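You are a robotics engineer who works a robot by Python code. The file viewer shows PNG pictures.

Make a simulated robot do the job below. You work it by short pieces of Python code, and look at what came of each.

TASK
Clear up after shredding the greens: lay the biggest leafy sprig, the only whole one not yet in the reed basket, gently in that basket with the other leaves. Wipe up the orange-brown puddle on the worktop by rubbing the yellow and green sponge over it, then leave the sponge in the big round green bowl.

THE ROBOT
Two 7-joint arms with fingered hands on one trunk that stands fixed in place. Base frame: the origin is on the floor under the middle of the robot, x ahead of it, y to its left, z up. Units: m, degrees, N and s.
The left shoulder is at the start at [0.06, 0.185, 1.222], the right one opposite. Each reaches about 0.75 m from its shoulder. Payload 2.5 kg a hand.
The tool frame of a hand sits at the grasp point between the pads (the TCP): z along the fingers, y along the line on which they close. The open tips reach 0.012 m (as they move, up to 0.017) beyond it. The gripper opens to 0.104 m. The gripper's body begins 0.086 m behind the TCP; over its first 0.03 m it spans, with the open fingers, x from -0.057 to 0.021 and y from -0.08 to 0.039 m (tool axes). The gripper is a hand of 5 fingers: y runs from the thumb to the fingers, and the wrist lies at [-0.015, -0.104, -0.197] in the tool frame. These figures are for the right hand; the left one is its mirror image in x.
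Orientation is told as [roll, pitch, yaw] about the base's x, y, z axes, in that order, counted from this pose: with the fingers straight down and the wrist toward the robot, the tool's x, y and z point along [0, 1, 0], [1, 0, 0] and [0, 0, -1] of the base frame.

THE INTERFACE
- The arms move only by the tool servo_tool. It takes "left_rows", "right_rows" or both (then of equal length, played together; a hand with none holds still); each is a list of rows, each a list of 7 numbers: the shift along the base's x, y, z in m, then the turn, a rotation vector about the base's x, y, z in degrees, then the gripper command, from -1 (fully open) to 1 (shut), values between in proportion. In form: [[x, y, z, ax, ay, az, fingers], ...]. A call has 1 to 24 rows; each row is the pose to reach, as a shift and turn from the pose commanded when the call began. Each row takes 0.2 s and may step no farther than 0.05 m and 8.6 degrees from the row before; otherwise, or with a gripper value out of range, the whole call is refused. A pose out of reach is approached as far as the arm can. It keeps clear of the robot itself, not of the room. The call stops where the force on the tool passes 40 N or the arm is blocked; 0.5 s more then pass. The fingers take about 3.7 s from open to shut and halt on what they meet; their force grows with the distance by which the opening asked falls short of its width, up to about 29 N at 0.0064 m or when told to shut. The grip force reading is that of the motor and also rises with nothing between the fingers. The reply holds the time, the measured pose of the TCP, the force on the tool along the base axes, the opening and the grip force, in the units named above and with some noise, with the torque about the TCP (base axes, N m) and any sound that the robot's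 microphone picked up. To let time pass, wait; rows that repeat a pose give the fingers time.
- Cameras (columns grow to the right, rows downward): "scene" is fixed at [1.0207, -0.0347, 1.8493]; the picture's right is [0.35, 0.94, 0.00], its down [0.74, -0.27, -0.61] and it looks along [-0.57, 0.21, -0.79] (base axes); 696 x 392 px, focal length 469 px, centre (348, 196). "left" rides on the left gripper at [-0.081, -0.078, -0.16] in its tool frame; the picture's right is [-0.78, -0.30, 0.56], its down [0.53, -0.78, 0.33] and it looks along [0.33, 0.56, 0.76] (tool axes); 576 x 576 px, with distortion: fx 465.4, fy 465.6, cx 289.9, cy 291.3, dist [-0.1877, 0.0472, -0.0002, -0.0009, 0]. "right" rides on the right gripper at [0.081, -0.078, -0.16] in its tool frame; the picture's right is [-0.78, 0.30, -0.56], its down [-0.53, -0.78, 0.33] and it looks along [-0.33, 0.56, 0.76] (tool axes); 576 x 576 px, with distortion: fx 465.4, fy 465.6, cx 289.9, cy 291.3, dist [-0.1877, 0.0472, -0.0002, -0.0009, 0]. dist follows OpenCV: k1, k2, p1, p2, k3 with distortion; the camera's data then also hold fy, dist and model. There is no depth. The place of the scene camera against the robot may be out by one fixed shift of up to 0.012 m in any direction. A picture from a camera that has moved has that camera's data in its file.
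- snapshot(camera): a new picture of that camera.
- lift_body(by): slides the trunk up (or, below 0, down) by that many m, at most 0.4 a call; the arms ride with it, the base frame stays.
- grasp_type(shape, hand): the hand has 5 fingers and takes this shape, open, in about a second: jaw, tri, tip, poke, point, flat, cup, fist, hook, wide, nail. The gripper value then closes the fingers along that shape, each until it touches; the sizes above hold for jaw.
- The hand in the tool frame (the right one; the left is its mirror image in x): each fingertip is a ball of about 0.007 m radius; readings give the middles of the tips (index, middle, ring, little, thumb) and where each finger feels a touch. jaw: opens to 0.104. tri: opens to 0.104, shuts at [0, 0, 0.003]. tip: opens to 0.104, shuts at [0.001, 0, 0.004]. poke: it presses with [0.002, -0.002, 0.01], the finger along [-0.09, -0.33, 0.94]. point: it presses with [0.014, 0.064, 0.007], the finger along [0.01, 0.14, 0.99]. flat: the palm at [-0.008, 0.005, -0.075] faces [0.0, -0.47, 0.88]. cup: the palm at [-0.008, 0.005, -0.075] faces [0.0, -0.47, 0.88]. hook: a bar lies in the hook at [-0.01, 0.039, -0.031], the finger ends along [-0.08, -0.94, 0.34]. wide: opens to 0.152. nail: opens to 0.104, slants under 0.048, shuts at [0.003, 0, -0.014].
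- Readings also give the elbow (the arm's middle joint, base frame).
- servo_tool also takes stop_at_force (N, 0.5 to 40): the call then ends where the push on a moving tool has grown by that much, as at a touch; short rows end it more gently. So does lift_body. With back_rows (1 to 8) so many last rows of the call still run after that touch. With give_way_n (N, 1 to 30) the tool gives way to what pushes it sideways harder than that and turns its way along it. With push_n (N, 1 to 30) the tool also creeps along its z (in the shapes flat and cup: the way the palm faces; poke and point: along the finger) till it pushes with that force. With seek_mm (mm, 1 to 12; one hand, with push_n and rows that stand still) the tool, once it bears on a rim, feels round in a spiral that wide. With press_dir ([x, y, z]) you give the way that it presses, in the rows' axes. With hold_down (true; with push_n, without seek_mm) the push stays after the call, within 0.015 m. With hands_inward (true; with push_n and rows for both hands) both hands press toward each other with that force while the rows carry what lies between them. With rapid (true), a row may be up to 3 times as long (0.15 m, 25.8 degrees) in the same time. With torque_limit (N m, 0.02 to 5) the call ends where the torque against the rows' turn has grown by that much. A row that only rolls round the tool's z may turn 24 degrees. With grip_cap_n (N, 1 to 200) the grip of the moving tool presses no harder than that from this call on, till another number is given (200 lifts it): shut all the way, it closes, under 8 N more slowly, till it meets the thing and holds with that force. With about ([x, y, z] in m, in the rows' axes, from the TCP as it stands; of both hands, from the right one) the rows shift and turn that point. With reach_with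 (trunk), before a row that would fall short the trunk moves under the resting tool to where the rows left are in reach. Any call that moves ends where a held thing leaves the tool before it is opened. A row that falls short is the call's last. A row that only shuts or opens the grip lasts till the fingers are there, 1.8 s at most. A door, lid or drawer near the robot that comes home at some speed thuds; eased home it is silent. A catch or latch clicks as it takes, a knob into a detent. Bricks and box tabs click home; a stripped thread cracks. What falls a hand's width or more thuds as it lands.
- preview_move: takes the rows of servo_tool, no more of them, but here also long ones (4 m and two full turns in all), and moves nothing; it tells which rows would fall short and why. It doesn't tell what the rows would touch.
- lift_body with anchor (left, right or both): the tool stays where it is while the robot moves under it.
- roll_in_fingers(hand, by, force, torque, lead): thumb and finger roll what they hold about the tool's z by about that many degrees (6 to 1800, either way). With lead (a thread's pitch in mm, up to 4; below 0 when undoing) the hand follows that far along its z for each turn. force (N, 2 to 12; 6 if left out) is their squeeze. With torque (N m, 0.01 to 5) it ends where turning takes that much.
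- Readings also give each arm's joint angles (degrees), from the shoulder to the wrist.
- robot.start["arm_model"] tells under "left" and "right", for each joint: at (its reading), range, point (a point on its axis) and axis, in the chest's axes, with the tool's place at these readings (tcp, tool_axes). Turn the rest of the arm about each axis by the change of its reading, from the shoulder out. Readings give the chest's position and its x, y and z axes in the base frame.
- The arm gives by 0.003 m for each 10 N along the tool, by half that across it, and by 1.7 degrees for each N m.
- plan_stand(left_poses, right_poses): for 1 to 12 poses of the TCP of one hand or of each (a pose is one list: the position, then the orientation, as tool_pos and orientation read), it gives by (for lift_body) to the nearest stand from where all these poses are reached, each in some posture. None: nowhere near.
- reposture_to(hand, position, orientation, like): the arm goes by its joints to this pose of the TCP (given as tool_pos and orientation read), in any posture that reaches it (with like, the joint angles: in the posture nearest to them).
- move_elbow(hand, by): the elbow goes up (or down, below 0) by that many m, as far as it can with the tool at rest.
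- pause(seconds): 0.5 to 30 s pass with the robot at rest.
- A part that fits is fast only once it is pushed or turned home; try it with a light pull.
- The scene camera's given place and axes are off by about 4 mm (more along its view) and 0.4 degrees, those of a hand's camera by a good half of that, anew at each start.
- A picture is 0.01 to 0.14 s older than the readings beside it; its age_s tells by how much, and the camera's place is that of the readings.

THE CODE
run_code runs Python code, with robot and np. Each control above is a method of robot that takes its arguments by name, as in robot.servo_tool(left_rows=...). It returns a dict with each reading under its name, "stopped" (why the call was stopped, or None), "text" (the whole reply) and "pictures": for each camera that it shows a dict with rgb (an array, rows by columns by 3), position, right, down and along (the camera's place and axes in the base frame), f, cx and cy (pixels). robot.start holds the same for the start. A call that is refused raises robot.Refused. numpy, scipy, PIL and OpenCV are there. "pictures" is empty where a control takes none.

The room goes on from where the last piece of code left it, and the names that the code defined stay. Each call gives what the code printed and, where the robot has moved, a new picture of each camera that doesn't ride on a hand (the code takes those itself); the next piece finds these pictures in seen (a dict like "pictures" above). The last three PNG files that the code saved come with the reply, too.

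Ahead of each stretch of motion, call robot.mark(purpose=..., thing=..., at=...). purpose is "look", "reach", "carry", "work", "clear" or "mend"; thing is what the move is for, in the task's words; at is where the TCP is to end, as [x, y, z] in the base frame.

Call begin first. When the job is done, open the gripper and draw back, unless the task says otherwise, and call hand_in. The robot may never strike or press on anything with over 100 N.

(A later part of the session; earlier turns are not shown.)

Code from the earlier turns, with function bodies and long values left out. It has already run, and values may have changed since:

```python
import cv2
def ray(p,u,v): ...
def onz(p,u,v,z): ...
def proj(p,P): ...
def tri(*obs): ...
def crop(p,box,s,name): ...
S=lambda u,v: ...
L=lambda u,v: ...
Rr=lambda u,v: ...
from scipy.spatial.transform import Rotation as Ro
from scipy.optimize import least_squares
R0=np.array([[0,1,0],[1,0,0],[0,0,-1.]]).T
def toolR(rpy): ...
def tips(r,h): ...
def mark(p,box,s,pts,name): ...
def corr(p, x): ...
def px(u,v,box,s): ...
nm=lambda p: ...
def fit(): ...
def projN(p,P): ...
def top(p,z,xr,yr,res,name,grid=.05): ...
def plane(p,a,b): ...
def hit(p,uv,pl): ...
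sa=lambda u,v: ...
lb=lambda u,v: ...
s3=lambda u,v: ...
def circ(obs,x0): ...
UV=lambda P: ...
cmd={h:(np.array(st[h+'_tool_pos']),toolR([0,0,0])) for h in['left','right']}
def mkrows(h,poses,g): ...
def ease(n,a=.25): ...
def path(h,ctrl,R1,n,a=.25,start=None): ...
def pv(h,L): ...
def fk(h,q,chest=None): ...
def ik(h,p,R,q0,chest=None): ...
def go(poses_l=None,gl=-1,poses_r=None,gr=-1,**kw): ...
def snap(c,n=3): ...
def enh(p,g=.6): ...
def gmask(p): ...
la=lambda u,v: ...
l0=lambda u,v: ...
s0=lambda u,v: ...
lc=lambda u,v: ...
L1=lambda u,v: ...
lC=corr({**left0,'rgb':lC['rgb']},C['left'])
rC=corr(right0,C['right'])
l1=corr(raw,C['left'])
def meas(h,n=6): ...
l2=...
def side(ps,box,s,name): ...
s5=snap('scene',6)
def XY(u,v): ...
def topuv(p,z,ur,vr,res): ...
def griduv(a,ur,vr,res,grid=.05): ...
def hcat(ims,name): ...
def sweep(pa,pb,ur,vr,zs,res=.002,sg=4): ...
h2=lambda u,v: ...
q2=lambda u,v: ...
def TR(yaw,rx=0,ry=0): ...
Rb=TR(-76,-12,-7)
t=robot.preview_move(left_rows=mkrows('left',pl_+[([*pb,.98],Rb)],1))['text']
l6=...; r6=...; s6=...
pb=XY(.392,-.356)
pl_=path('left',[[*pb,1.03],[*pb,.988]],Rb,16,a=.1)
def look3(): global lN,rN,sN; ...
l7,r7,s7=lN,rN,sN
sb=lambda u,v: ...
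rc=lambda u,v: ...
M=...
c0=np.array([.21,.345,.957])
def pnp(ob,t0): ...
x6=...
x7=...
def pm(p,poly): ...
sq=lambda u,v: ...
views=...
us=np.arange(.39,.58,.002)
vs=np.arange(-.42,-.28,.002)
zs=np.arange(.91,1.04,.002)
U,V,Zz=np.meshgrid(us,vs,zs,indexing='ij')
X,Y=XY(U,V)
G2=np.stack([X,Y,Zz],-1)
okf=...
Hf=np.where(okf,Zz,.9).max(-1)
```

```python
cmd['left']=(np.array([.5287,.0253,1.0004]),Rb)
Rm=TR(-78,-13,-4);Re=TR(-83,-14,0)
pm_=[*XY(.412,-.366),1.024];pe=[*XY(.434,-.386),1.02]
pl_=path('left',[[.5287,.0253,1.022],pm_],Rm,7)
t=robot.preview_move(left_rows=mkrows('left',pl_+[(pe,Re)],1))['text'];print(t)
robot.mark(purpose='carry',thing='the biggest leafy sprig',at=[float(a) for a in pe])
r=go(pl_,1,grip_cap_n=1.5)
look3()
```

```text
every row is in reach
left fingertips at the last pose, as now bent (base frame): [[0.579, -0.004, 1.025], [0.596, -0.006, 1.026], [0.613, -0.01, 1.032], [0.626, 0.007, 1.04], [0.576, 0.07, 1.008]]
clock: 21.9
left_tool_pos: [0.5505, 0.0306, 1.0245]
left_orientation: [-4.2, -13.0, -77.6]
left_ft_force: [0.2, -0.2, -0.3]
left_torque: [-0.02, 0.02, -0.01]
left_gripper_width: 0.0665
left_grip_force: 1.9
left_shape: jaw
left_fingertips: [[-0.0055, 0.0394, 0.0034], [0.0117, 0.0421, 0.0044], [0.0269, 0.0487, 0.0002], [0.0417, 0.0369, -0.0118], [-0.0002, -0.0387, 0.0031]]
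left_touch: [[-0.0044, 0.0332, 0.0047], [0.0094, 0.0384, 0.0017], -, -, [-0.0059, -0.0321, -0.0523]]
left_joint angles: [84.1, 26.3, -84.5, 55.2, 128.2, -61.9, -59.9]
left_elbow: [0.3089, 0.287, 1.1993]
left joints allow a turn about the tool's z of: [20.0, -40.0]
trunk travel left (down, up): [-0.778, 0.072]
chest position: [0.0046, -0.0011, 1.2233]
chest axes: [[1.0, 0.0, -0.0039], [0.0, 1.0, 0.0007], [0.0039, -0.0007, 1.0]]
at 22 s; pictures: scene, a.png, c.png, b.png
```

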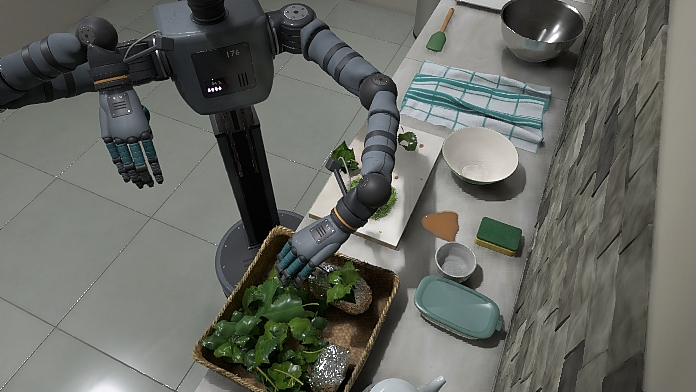

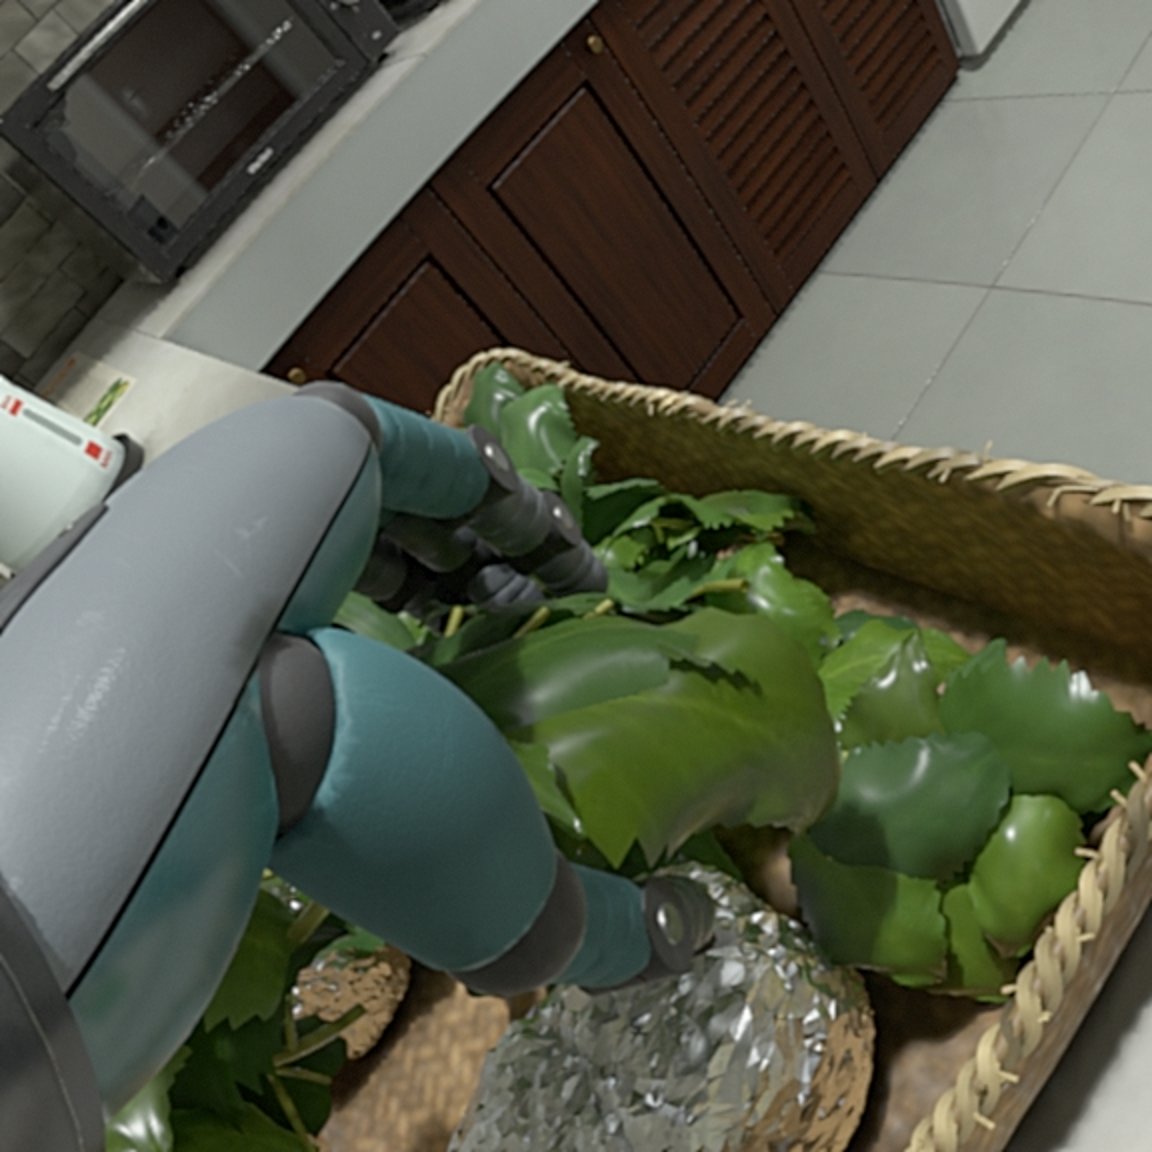

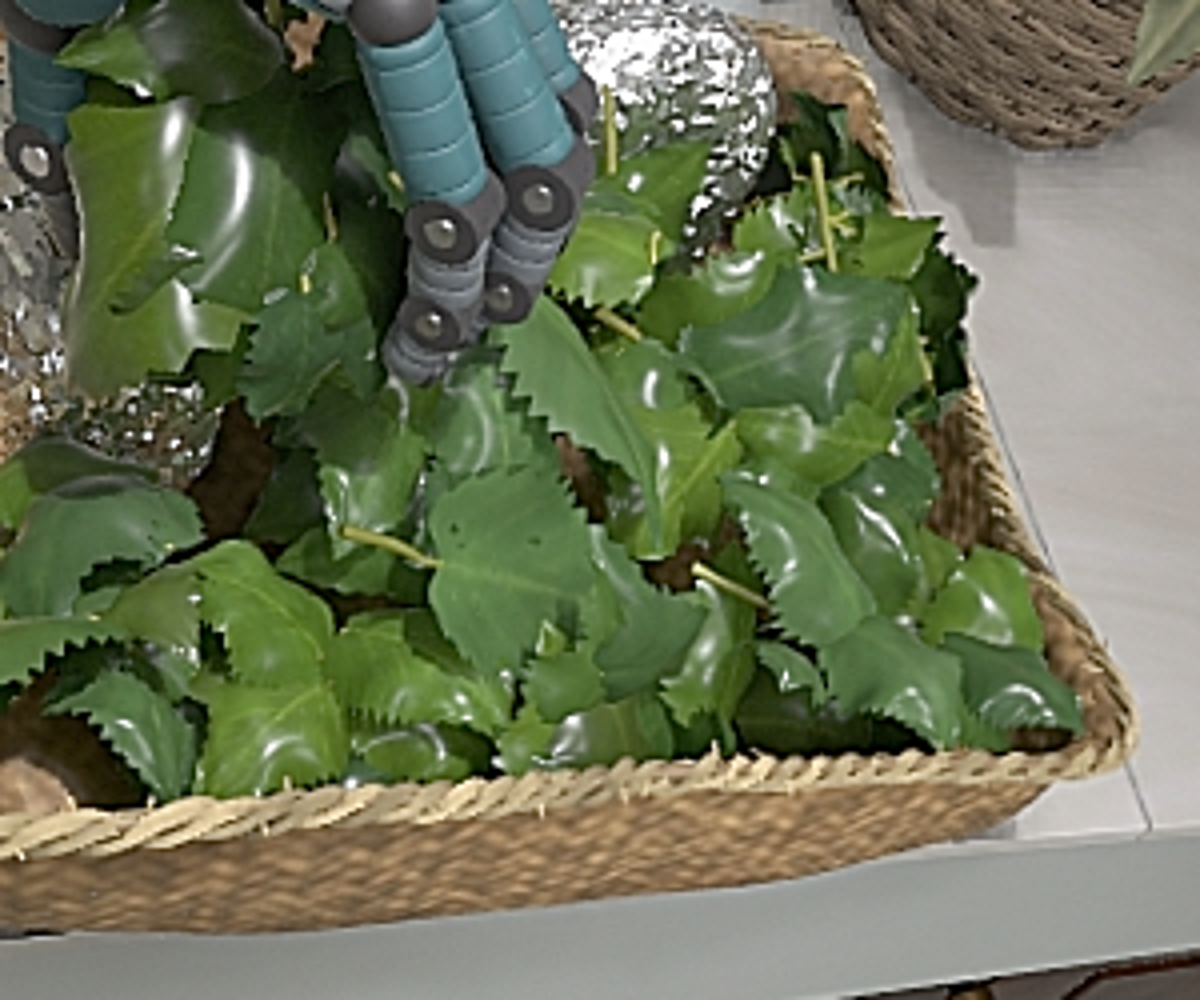

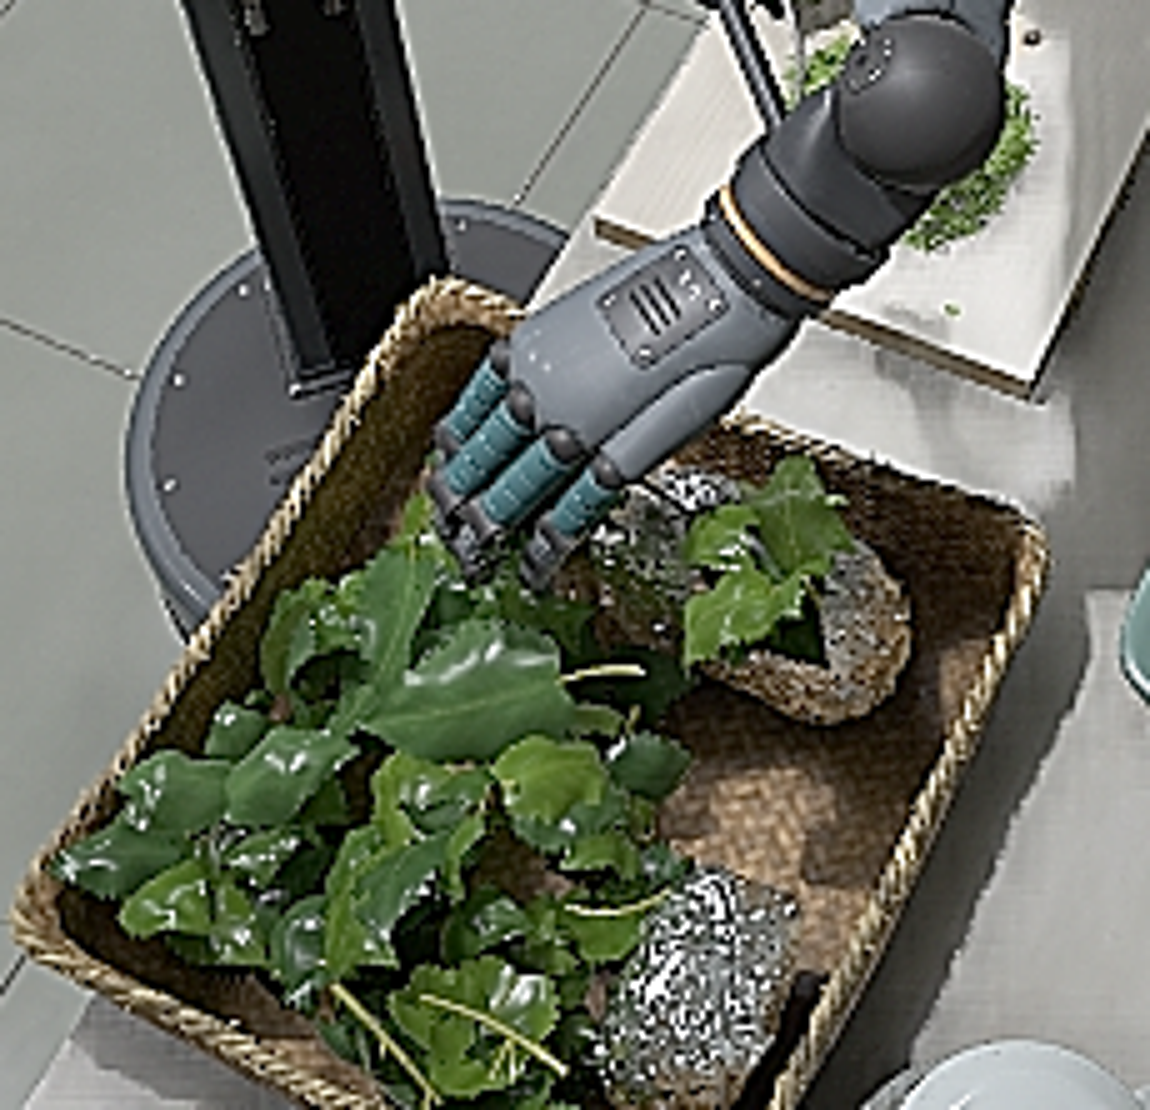

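```python
# sprig in the tool frame (from pose 7)
p7=np.array([.5287,.0253,1.0004])
W7=lambda P:Ro.from_rotvec(x7[3:]).apply(np.array(P)-c0)+x7[:3]
ST={k:Rb.T@(W7(P)-p7) for k,P in [('A',[.165,.32,.957]),('B',[.255,.365,.957]),('dark',[0.2128,0.3505,0.959]),('Atip',[.195,.277,.95]),('Afar',[.117,.325,.945]),('A2',[.211,.326,.96]),('Alow',[.183,.352,.925])]+list(M.items())}
ax=ST['B']-ST['A'];Lab=np.linalg.norm(ax);ax/=Lab
wr=np.array([.015,-.104,-.197]);w=wr-ST['A'];pp=w-ax*(w@ax);print(Lab,w@ax,np.linalg.norm(pp));pp/=np.linalg.norm(pp)
Ft=np.array([ax,pp,np.cross(ax,pp)]).T
def spose(A,head,tilt,phi):
    h=np.radians(head+45);t=np.radians(tilt);f=np.radians(phi)
    a=np.array([np.cos(h)*np.cos(t),np.sin(h)*np.cos(t),-np.sin(t)]);lat=np.array([-np.sin(h),np.cos(h),0]);up=np.cross(a,lat)
    q=up*np.cos(f)+lat*np.sin(f);R=np.array([a,q,np.cross(a,q)]).T@Ft.T
    return np.array([*XY(*A[:2]),A[2]])-R@ST['A'],R
pc,Rc=cmd['left'];a=Rc@ax;q_=Rc@pp;print('now head',np.degrees(np.arctan2(a[1],a[0]))-45,'tilt',-np.degrees(np.arcsin(a[2])),'phi',np.degrees(np.arccos(q_[2])))
ft=np.array(r['left_fingertips'])
for args in [((.435,-.395,1.03),-12,25,60),((.432,-.39,1.03),-15,25,60),((.435,-.40,1.033),-10,28,65),((.435,-.40,1.033),-10,22,60)]:
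    p,R=spose(*args);W=p+R@wr;sh=np.array([.0618,.182,1.223])
    print(args,'wrist',W.round(3),np.linalg.norm(W-sh).round(3),np.linalg.norm((W-sh)[:2]).round(3),'turn',np.linalg.norm(Ro.from_matrix(R@Rc.T).as_rotvec(degrees=True)).round())
    print('  ',{k:(*UV(p+R@ST[k]).round(3).tolist(),round(float((p+R@ST[k])[2]),3)) for k in['B','side','far','dark','bp','Atip','Afar','Alow','ol']})
    print('   tips',[(*UV(p+R@f).round(3).tolist(),round(float((p+R@f)[2]),3)) for f in ft])
    print('  ',robot.preview_move(left_rows=mkrows('left',[(p,R)],1))['text'].split('\n')[0])
    rpy=Ro.from_matrix(R@R0.T).as_euler('xyz',degrees=True);print('  ',robot.plan_stand(left_poses=[[*map(float,p),*map(float,rpy)]])['by'])
```

```text
0.10062305898749054 0.08186656309990499 0.19137290921934105
now head -12.975593094597393 tilt -2.8352621623790233 phi 39.99139758526297
((0.435, -0.395, 1.03), -12, 25, 60) wrist [0.593 0.23  1.082] 0.551 0.533 turn 34.0
   {'B': (0.524, -0.414, 0.987), 'side': (0.521, -0.454, 1.005), 'far': (0.564, -0.441, 0.982), 'dark': (0.486, -0.4, 1.005), 'bp': (0.509, -0.386, 0.966), 'Atip': (0.439, -0.446, 1.043), 'Afar': (0.393, -0.368, 1.027), 'Alow': (0.447, -0.394, 0.983), 'ol': (0.446, -0.355, 1.021)}
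   tips [(0.41, -0.431, 1.043), (0.422, -0.442, 1.037), (0.435, -0.454, 1.038), (0.456, -0.448, 1.034), (0.432, -0.375, 0.992)]
   left hand would fall short: row 1 (row 1: joint 4 at its end (1 is at the shoulder); short by 0.016 m and 13.0 degrees; no clear posture reaches the last pose from here; it does with the tool turned by [11.0, -21.0, 19.0] degrees about the base axes; with reach_with the robot looks for a place from which the rows are in reach)
   None
((0.432, -0.39, 1.03), -15, 25, 60) wrist [0.598 0.231 1.082] 0.556 0.538 turn 34.0
   {'B': (0.52, -0.414, 0.987), 'side': (0.515, -0.453, 1.005), 'far': (0.558, -0.442, 0.982), 'dark': (0.483, -0.397, 1.005), 'bp': (0.506, -0.385, 0.966), 'Atip': (0.433, -0.441, 1.043), 'Afar': (0.392, -0.361, 1.027), 'Alow': (0.444, -0.39, 0.983), 'ol': (0.445, -0.351, 1.021)}
   tips [(0.406, -0.425, 1.043), (0.417, -0.437, 1.037), (0.429, -0.449, 1.038), (0.45, -0.444, 1.034), (0.43, -0.37, 0.992)]
   left hand would fall short: row 1 (row 1: the arm is stretched; short by 0.015 m and 14.0 degrees; no clear posture reaches the last pose from here; it does with the tool turned by [10.0, -21.0, 19.0] degrees about the base axes; with reach_with the robot looks for a place from which the rows are in reach)
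   None
((0.435, -0.4, 1.033), -10, 28, 65) wrist [0.581 0.23  1.066] 0.545 0.522 turn 40.0
   {'B': (0.522, -0.415, 0.986), 'side': (0.524, -0.454, 1.006), 'far': (0.563, -0.439, 0.979), 'dark': (0.484, -0.403, 1.005), 'bp': (0.504, -0.391, 0.964), 'Atip': (0.444, -0.45, 1.049), 'Afar': (0.391, -0.377, 1.031), 'Alow': (0.444, -0.401, 0.985), 'ol': (0.443, -0.36, 1.021)}
   tips [(0.414, -0.437, 1.05), (0.426, -0.448, 1.044), (0.44, -0.458, 1.045), (0.46, -0.451, 1.039), (0.428, -0.383, 0.994)]
   left hand would fall short: row 1 (row 1: the arm is stretched; short by 0.014 m and 12.0 degrees; the last pose is in reach with the trunk moved by -0.1 m; with reach_with the robot looks for a place from which the rows are in reach)
   None
((0.435, -0.4, 1.033), -10, 22, 60) wrist [0.587 0.225 1.091] 0.543 0.527 turn 32.0
   {'B': (0.527, -0.416, 0.995), 'side': (0.524, -0.456, 1.013), 'far': (0.567, -0.441, 0.992), 'dark': (0.487, -0.403, 1.011), 'bp': (0.512, -0.389, 0.973), 'Atip': (0.44, -0.451, 1.047), 'Afar': (0.393, -0.375, 1.027), 'Alow': (0.449, -0.399, 0.986), 'ol': (0.445, -0.36, 1.024)}
   tips [(0.411, -0.437, 1.045), (0.424, -0.448, 1.04), (0.436, -0.459, 1.042), (0.458, -0.453, 1.038), (0.433, -0.38, 0.995)]
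   left hand would fall short: row 1 (row 1: the arm is stretched; short by 0.013 m and 8.0 degrees; the last pose is in reach with the trunk moved by -0.1 m; with reach_with the robot looks for a place from which the rows are in reach)
   None
at 22 s; pictures: scene
```

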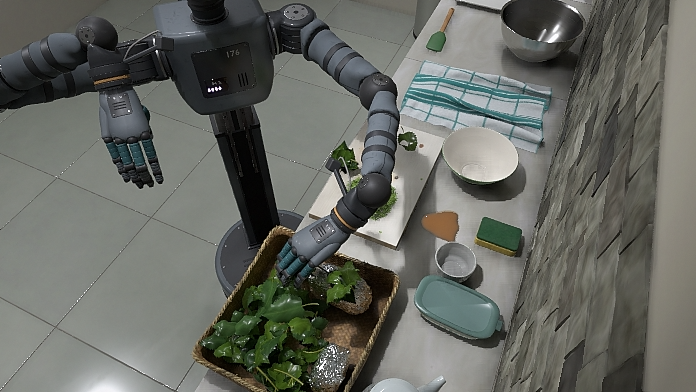

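```python
pF,RF=spose((.424,-.388,1.02),-12,22,58)
robot.mark(purpose='carry',thing='the biggest leafy sprig',at=[float(a) for a in pF])
r=robot.lift_body(by=-.11,anchor='left');print('\n'.join(l for l in r['text'].split('\n') if not l.startswith('right_')))
if np.linalg.norm(np.array(r['left_tool_pos'])-cmd['left'][0])>.003: cmd['left']=(np.array(r['left_tool_pos']),toolR(r['left_orientation']))
p1=pF+[0,0,.028];print(p1,cmd['left'][0])
pl_=path('left',[(p1+cmd['left'][0])/2+[0,0,.012],p1],RF,8)
t=robot.preview_move(left_rows=mkrows('left',pl_+[(pF-[0,0,.005],RF)],1))['text'];print(t)
if 'every row' in t and not r['stopped']:
    r=go(pl_,1,grip_cap_n=2.5,stop_at_force=2)
look3()
```

```text
clock: 24.0
left_tool_pos: [0.5497, 0.0323, 1.0244]
left_orientation: [-4.2, -13.0, -77.5]
left_ft_force: [-0.2, -0.3, 0.2]
left_torque: [-0.02, -0.01, 0.01]
left_gripper_width: 0.0665
left_grip_force: 1.3
left_shape: jaw
left_fingertips: [[-0.0055, 0.0394, 0.0034], [0.0117, 0.0421, 0.0044], [0.0269, 0.0487, 0.0002], [0.0417, 0.0369, -0.0118], [-0.0002, -0.0387, 0.0031]]
left_touch: [[-0.0038, 0.0332, 0.0046], [0.0091, 0.0377, 0.0016], -, -, [-0.0058, -0.0322, -0.0524]]
left_joint angles: [97.2, 24.9, -84.5, 52.3, 131.1, -71.0, -52.1]
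left_elbow: [0.3109, 0.2793, 1.143]
trunk travel left (down, up): [-0.668, 0.182]
chest position: [0.0043, -0.0002, 1.1138]
chest axes: [[1.0, 0.0, -0.0038], [0.0, 1.0, 0.0006], [0.0038, -0.0006, 1.0]]
[0.5730548  0.01368778 1.03573184] [0.55012908 0.03252691 1.024     ]
every row is in reach
left fingertips at the last pose, as now bent (base frame): [[0.58, -0.018, 1.025], [0.598, -0.017, 1.02], [0.615, -0.017, 1.022], [0.626, 0.003, 1.018], [0.559, 0.04, 0.977]]
clock: 26.2
left_tool_pos: [0.5745, 0.0143, 1.0345]
left_orientation: [-26.0, -36.4, -64.1]
left_ft_force: [-0.4, -0.2, -0.2]
left_torque: [-0.02, -0.02, -0.02]
left_gripper_width: 0.0642
left_grip_force: 2.4
left_shape: jaw
left_fingertips: [[-0.0055, 0.0394, 0.0034], [0.0108, 0.0418, 0.0043], [0.0269, 0.0487, 0.0002], [0.0417, 0.0369, -0.0118], [-0.0006, -0.0379, 0.003]]
left_touch: [[-0.005, 0.0332, 0.0048], [0.0085, 0.0376, 0.0022], -, -, [-0.005, -0.0357, -0.038]]
left_joint angles: [83.8, 16.2, -62.2, 27.1, 139.6, -78.6, -60.0]
left_elbow: [0.3246, 0.2429, 1.0902]
left joints allow a turn about the tool's z of: [0.0, -140.0]
trunk travel left (down, up): [-0.668, 0.182]
chest position: [0.0057, -0.0009, 1.1132]
chest axes: [[1.0, 0.0, -0.0039], [0.0, 1.0, 0.0006], [0.0039, -0.0006, 1.0]]
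at 26 s; pictures: scene, a.png, c.png, b.png
```

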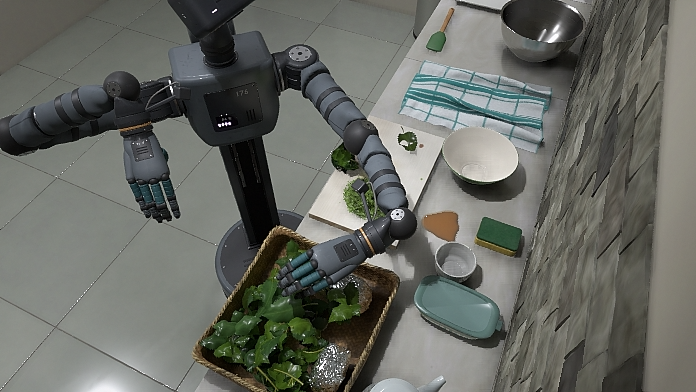

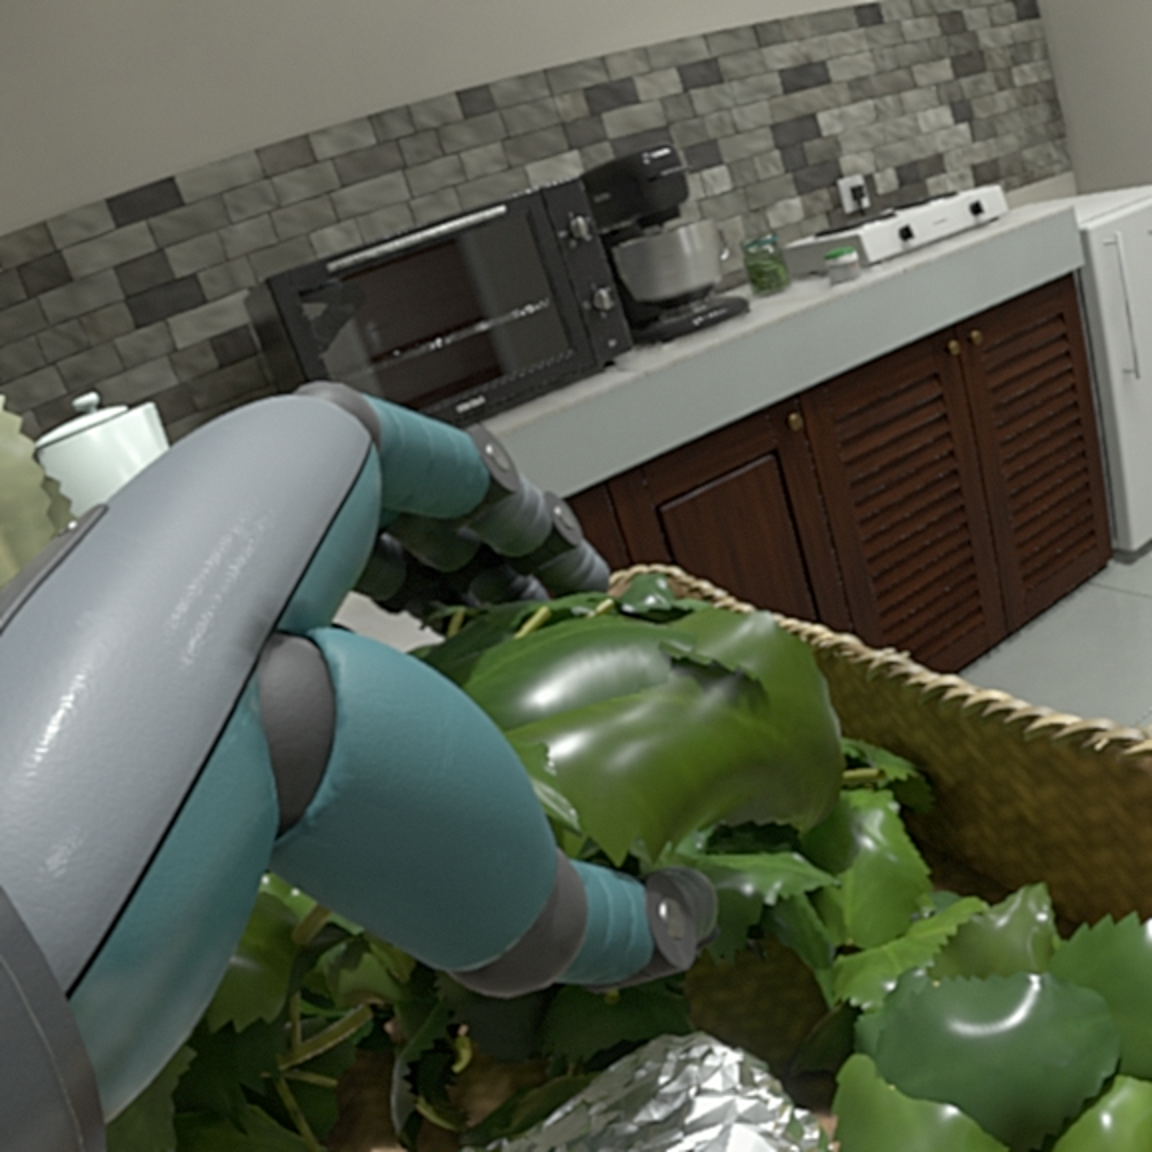

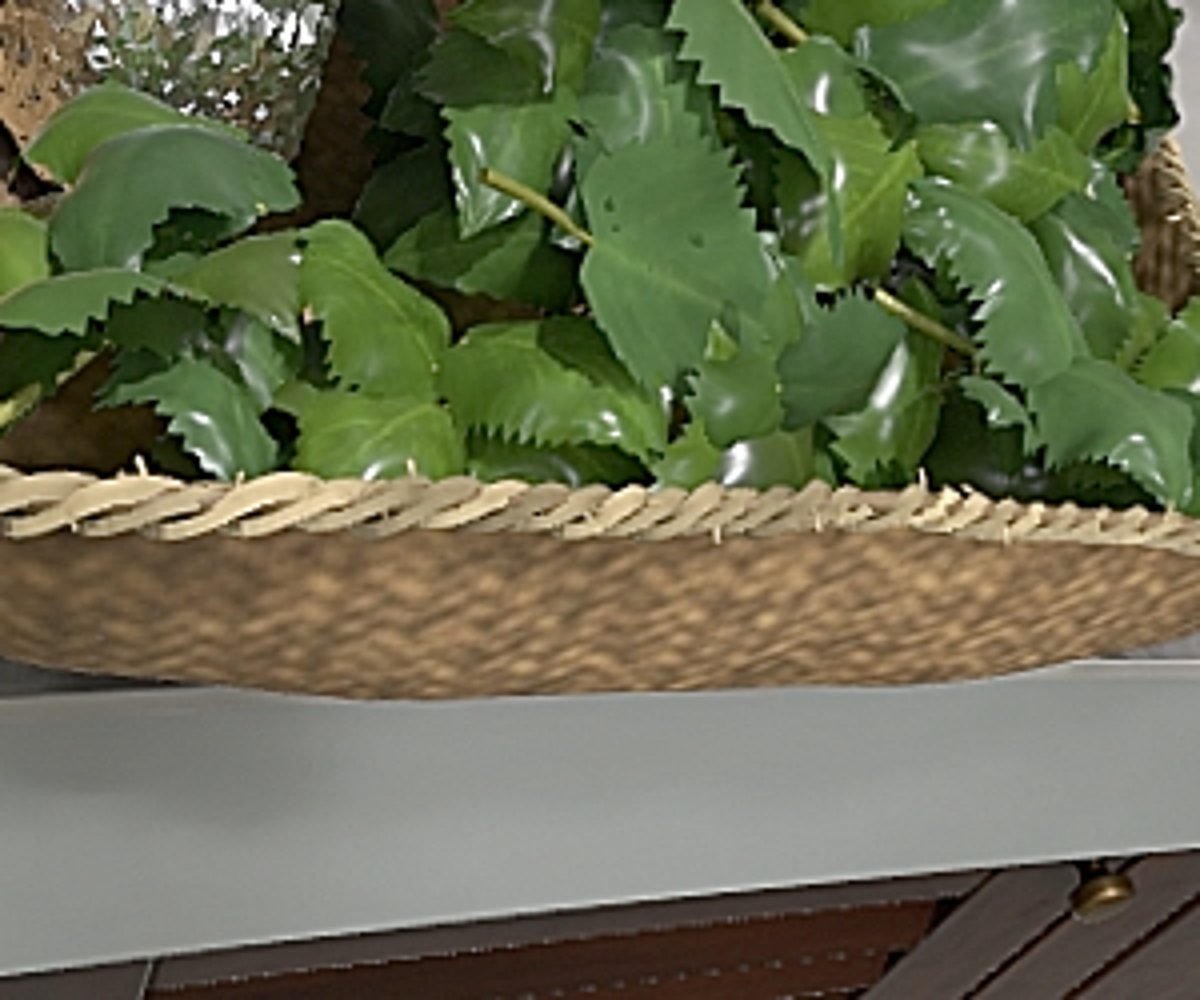

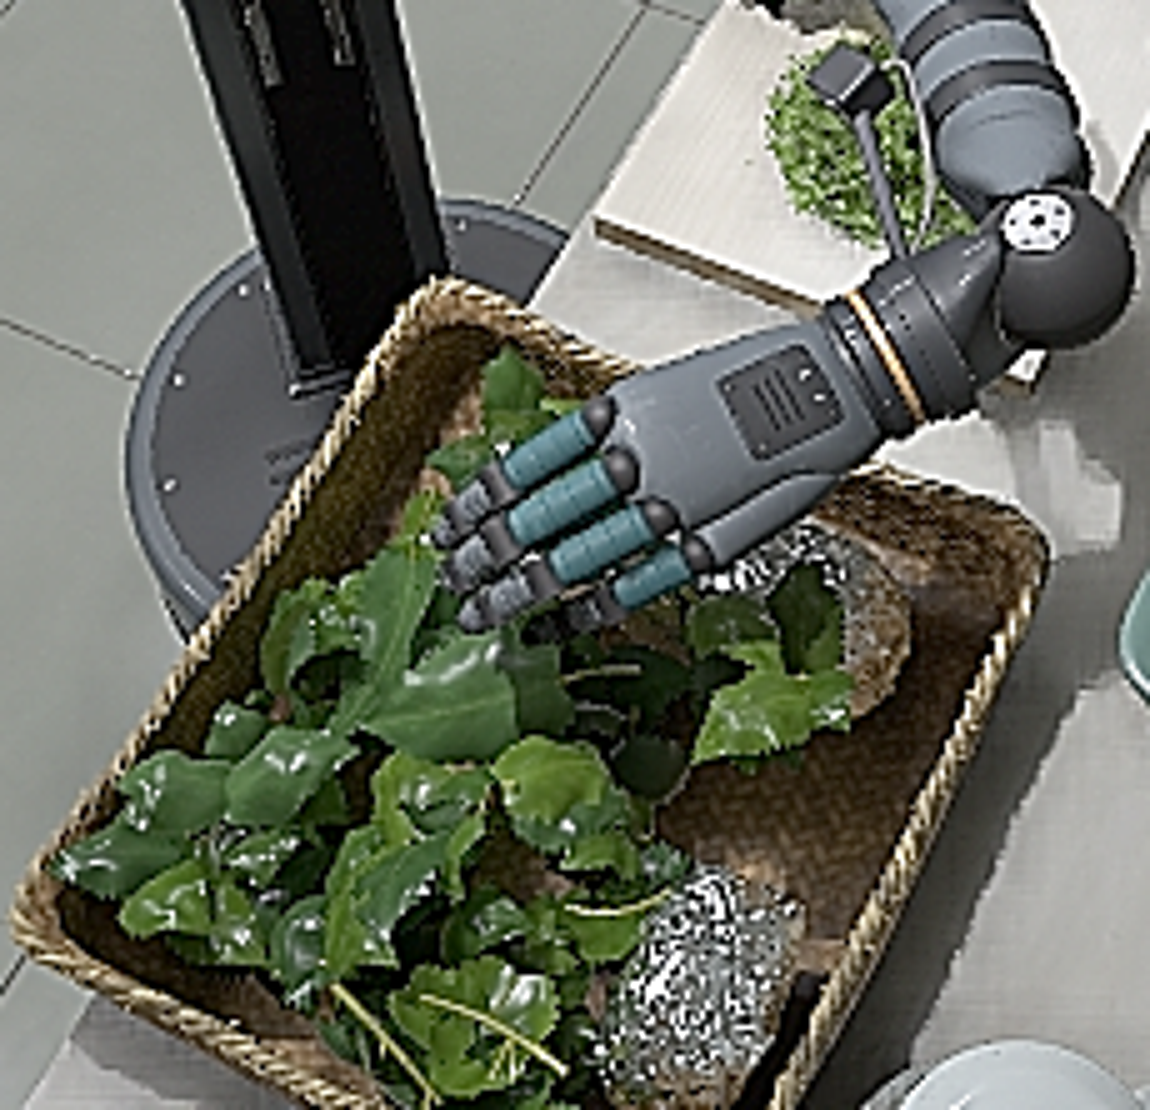

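```python
pl_=path('left',[pF+[.003,0,.003]],RF,9,a=.1)
r=go(pl_,1,stop_at_force=.7)
look3()
```

```text
clock: 28.5
left_tool_pos: [0.5778, 0.0146, 1.01]
left_orientation: [-25.9, -36.3, -64.2]
left_ft_force: [0.7, -0.4, 0.1]
left_torque: [0.0, -0.02, -0.04]
left_gripper_width: 0.0639
left_grip_force: 3.1
left_shape: jaw
left_fingertips: [[-0.0061, 0.0379, 0.0037], [0.0108, 0.0418, 0.0043], [0.0269, 0.0487, 0.0002], [0.0417, 0.0369, -0.0118], [-0.0001, -0.038, 0.0025]]
left_touch: [[-0.0044, 0.0331, 0.0045], [0.0078, 0.0374, 0.0014], -, -, [-0.0046, -0.0352, -0.0378]]
left_joint angles: [82.4, 13.3, -61.4, 20.8, 138.9, -80.6, -64.7]
left_elbow: [0.3268, 0.2311, 1.0894]
left joints allow a turn about the tool's z of: [0.0, -140.0]
trunk travel left (down, up): [-0.668, 0.182]
chest position: [0.0058, -0.001, 1.1132]
chest axes: [[1.0, 0.0, -0.004], [0.0, 1.0, 0.0007], [0.004, -0.0007, 1.0]]
at 28 s; pictures: scene, a.png, c.png, b.png
```

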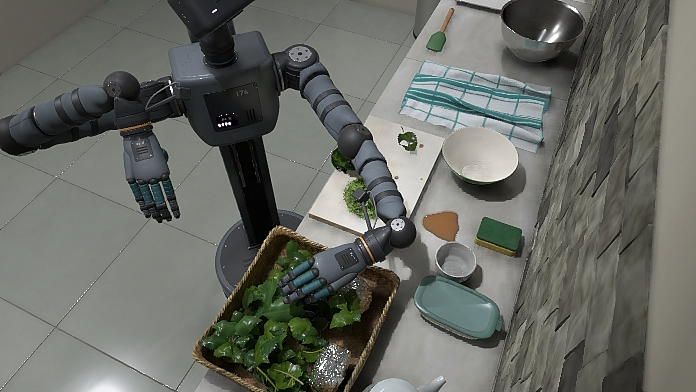

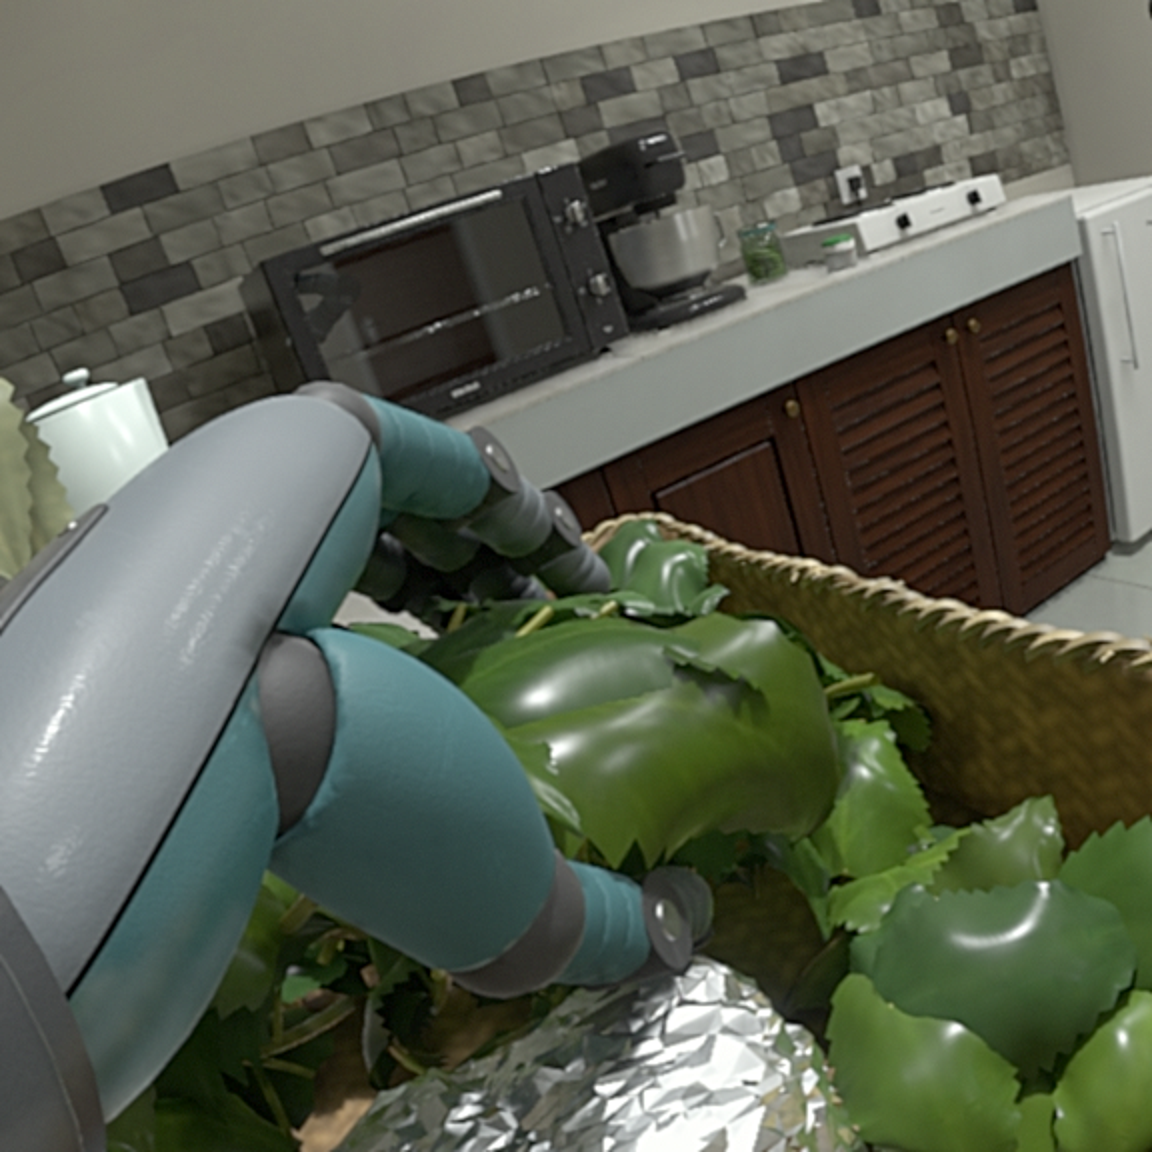

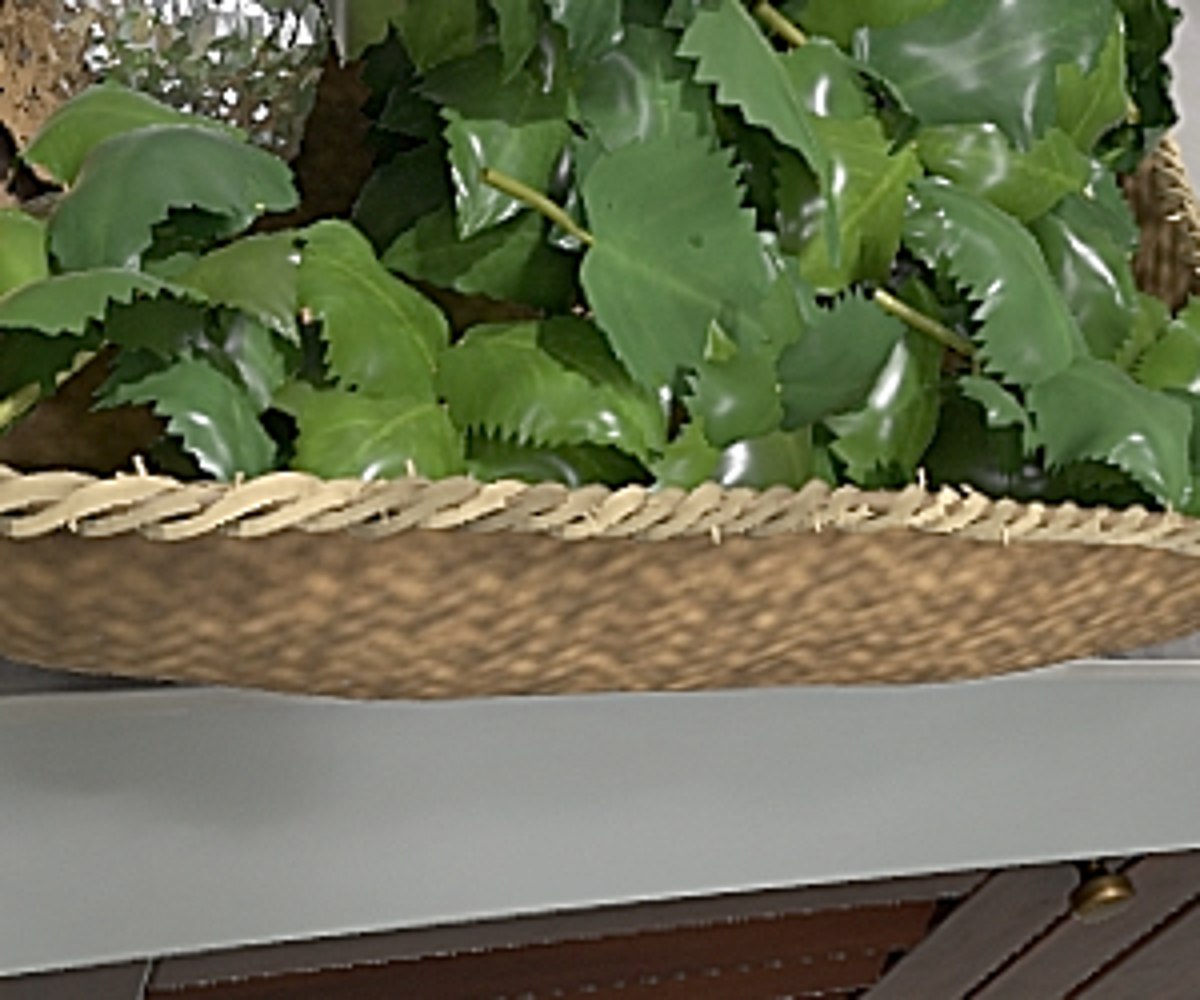

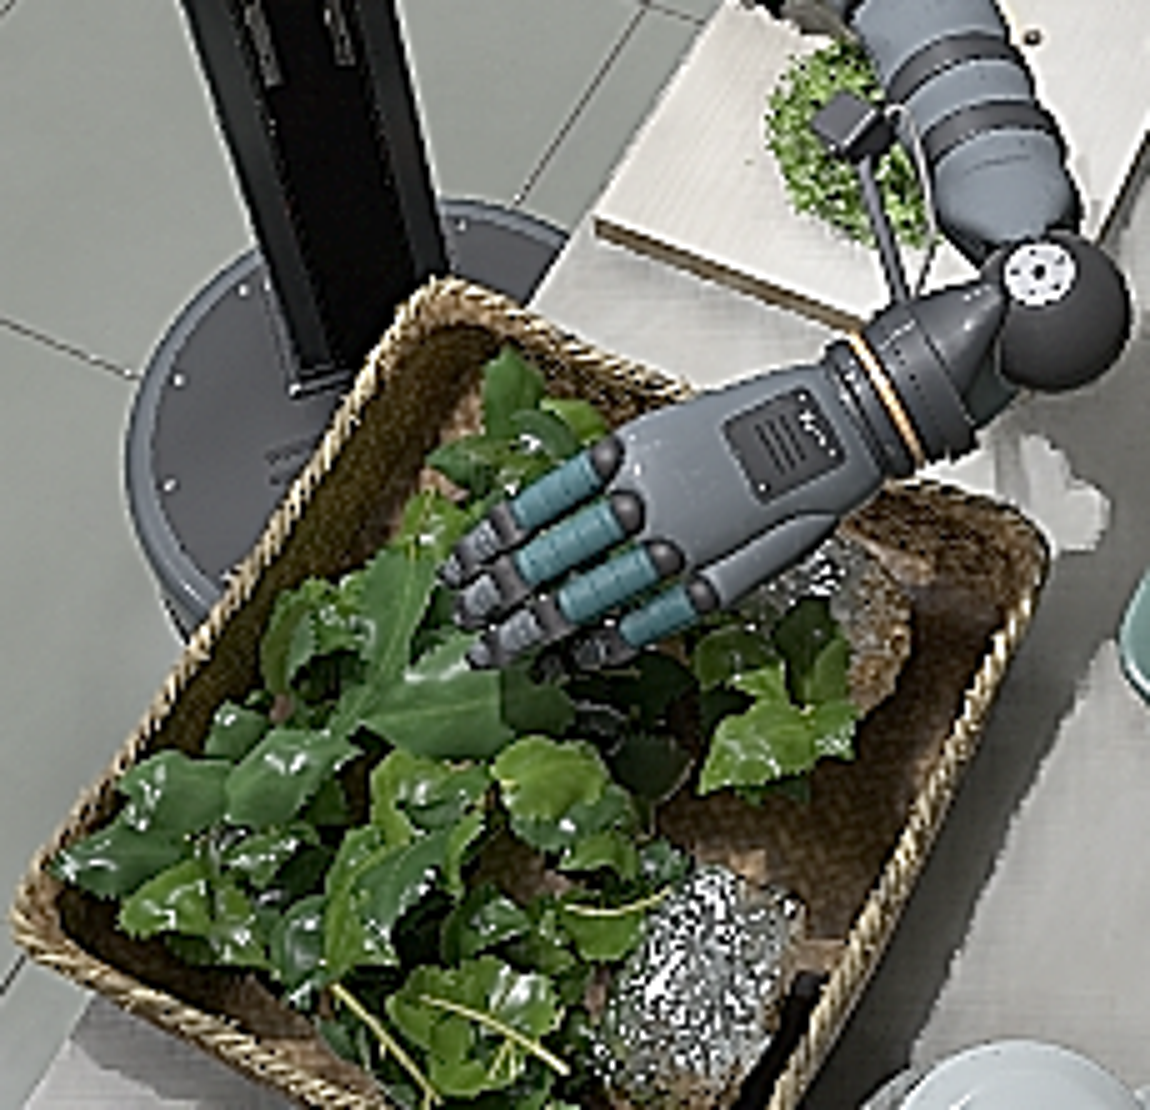

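```python
pc,Rc=cmd['left'];print([ (UV(Rc[:,i]).round(2),Rc[2,i].round(2)) for i in range(3)])
pout=pc-Rc[:,2]*.085
robot.mark(purpose='clear',thing='the biggest leafy sprig',at=[float(a) for a in pout])
r=go([(pc,Rc),(pc-Rc[:,2]*.002,Rc),(pc-Rc[:,2]*.005,Rc),(pc-Rc[:,2]*.008,Rc)],[-.48,-.58,-.68,-.78])
look3()
```

```text
[(array([ 0.77, -0.54]), np.float64(-0.35)), (array([-0.26, -0.76]), np.float64(0.59)), (array([-0.59, -0.36]), np.float64(-0.72))]
clock: 30.6
left_tool_pos: [0.5782, 0.0185, 1.0168]
left_orientation: [-25.9, -36.3, -64.0]
left_ft_force: [0.4, -3.3, 3.3]
left_torque: [0.0, 0.07, 0.06]
left_gripper_width: 0.0908
left_grip_force: 0.1
left_shape: jaw
left_fingertips: [[-0.0057, 0.0532, 0.0035], [0.011, 0.0525, 0.0036], [0.0267, 0.0542, 0.0003], [0.043, 0.0535, -0.0173], [-0.0008, -0.0552, 0.0021]]
left_touch: [-, -, -, -, [0.0022, -0.0618, 0.0032]]
left_joint angles: [84.0, 12.0, -61.1, 16.6, 138.9, -83.0, -65.4]
left_elbow: [0.3266, 0.224, 1.0948]
left joints allow a turn about the tool's z of: [0.0, 0.0]
trunk travel left (down, up): [-0.668, 0.182]
chest position: [0.0038, -0.0022, 1.1138]
chest axes: [[1.0, -0.0002, -0.0035], [0.0002, 1.0, 0.0014], [0.0035, -0.0014, 1.0]]
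at 31 s; pictures: scene, a.png, c.png, b.png
```

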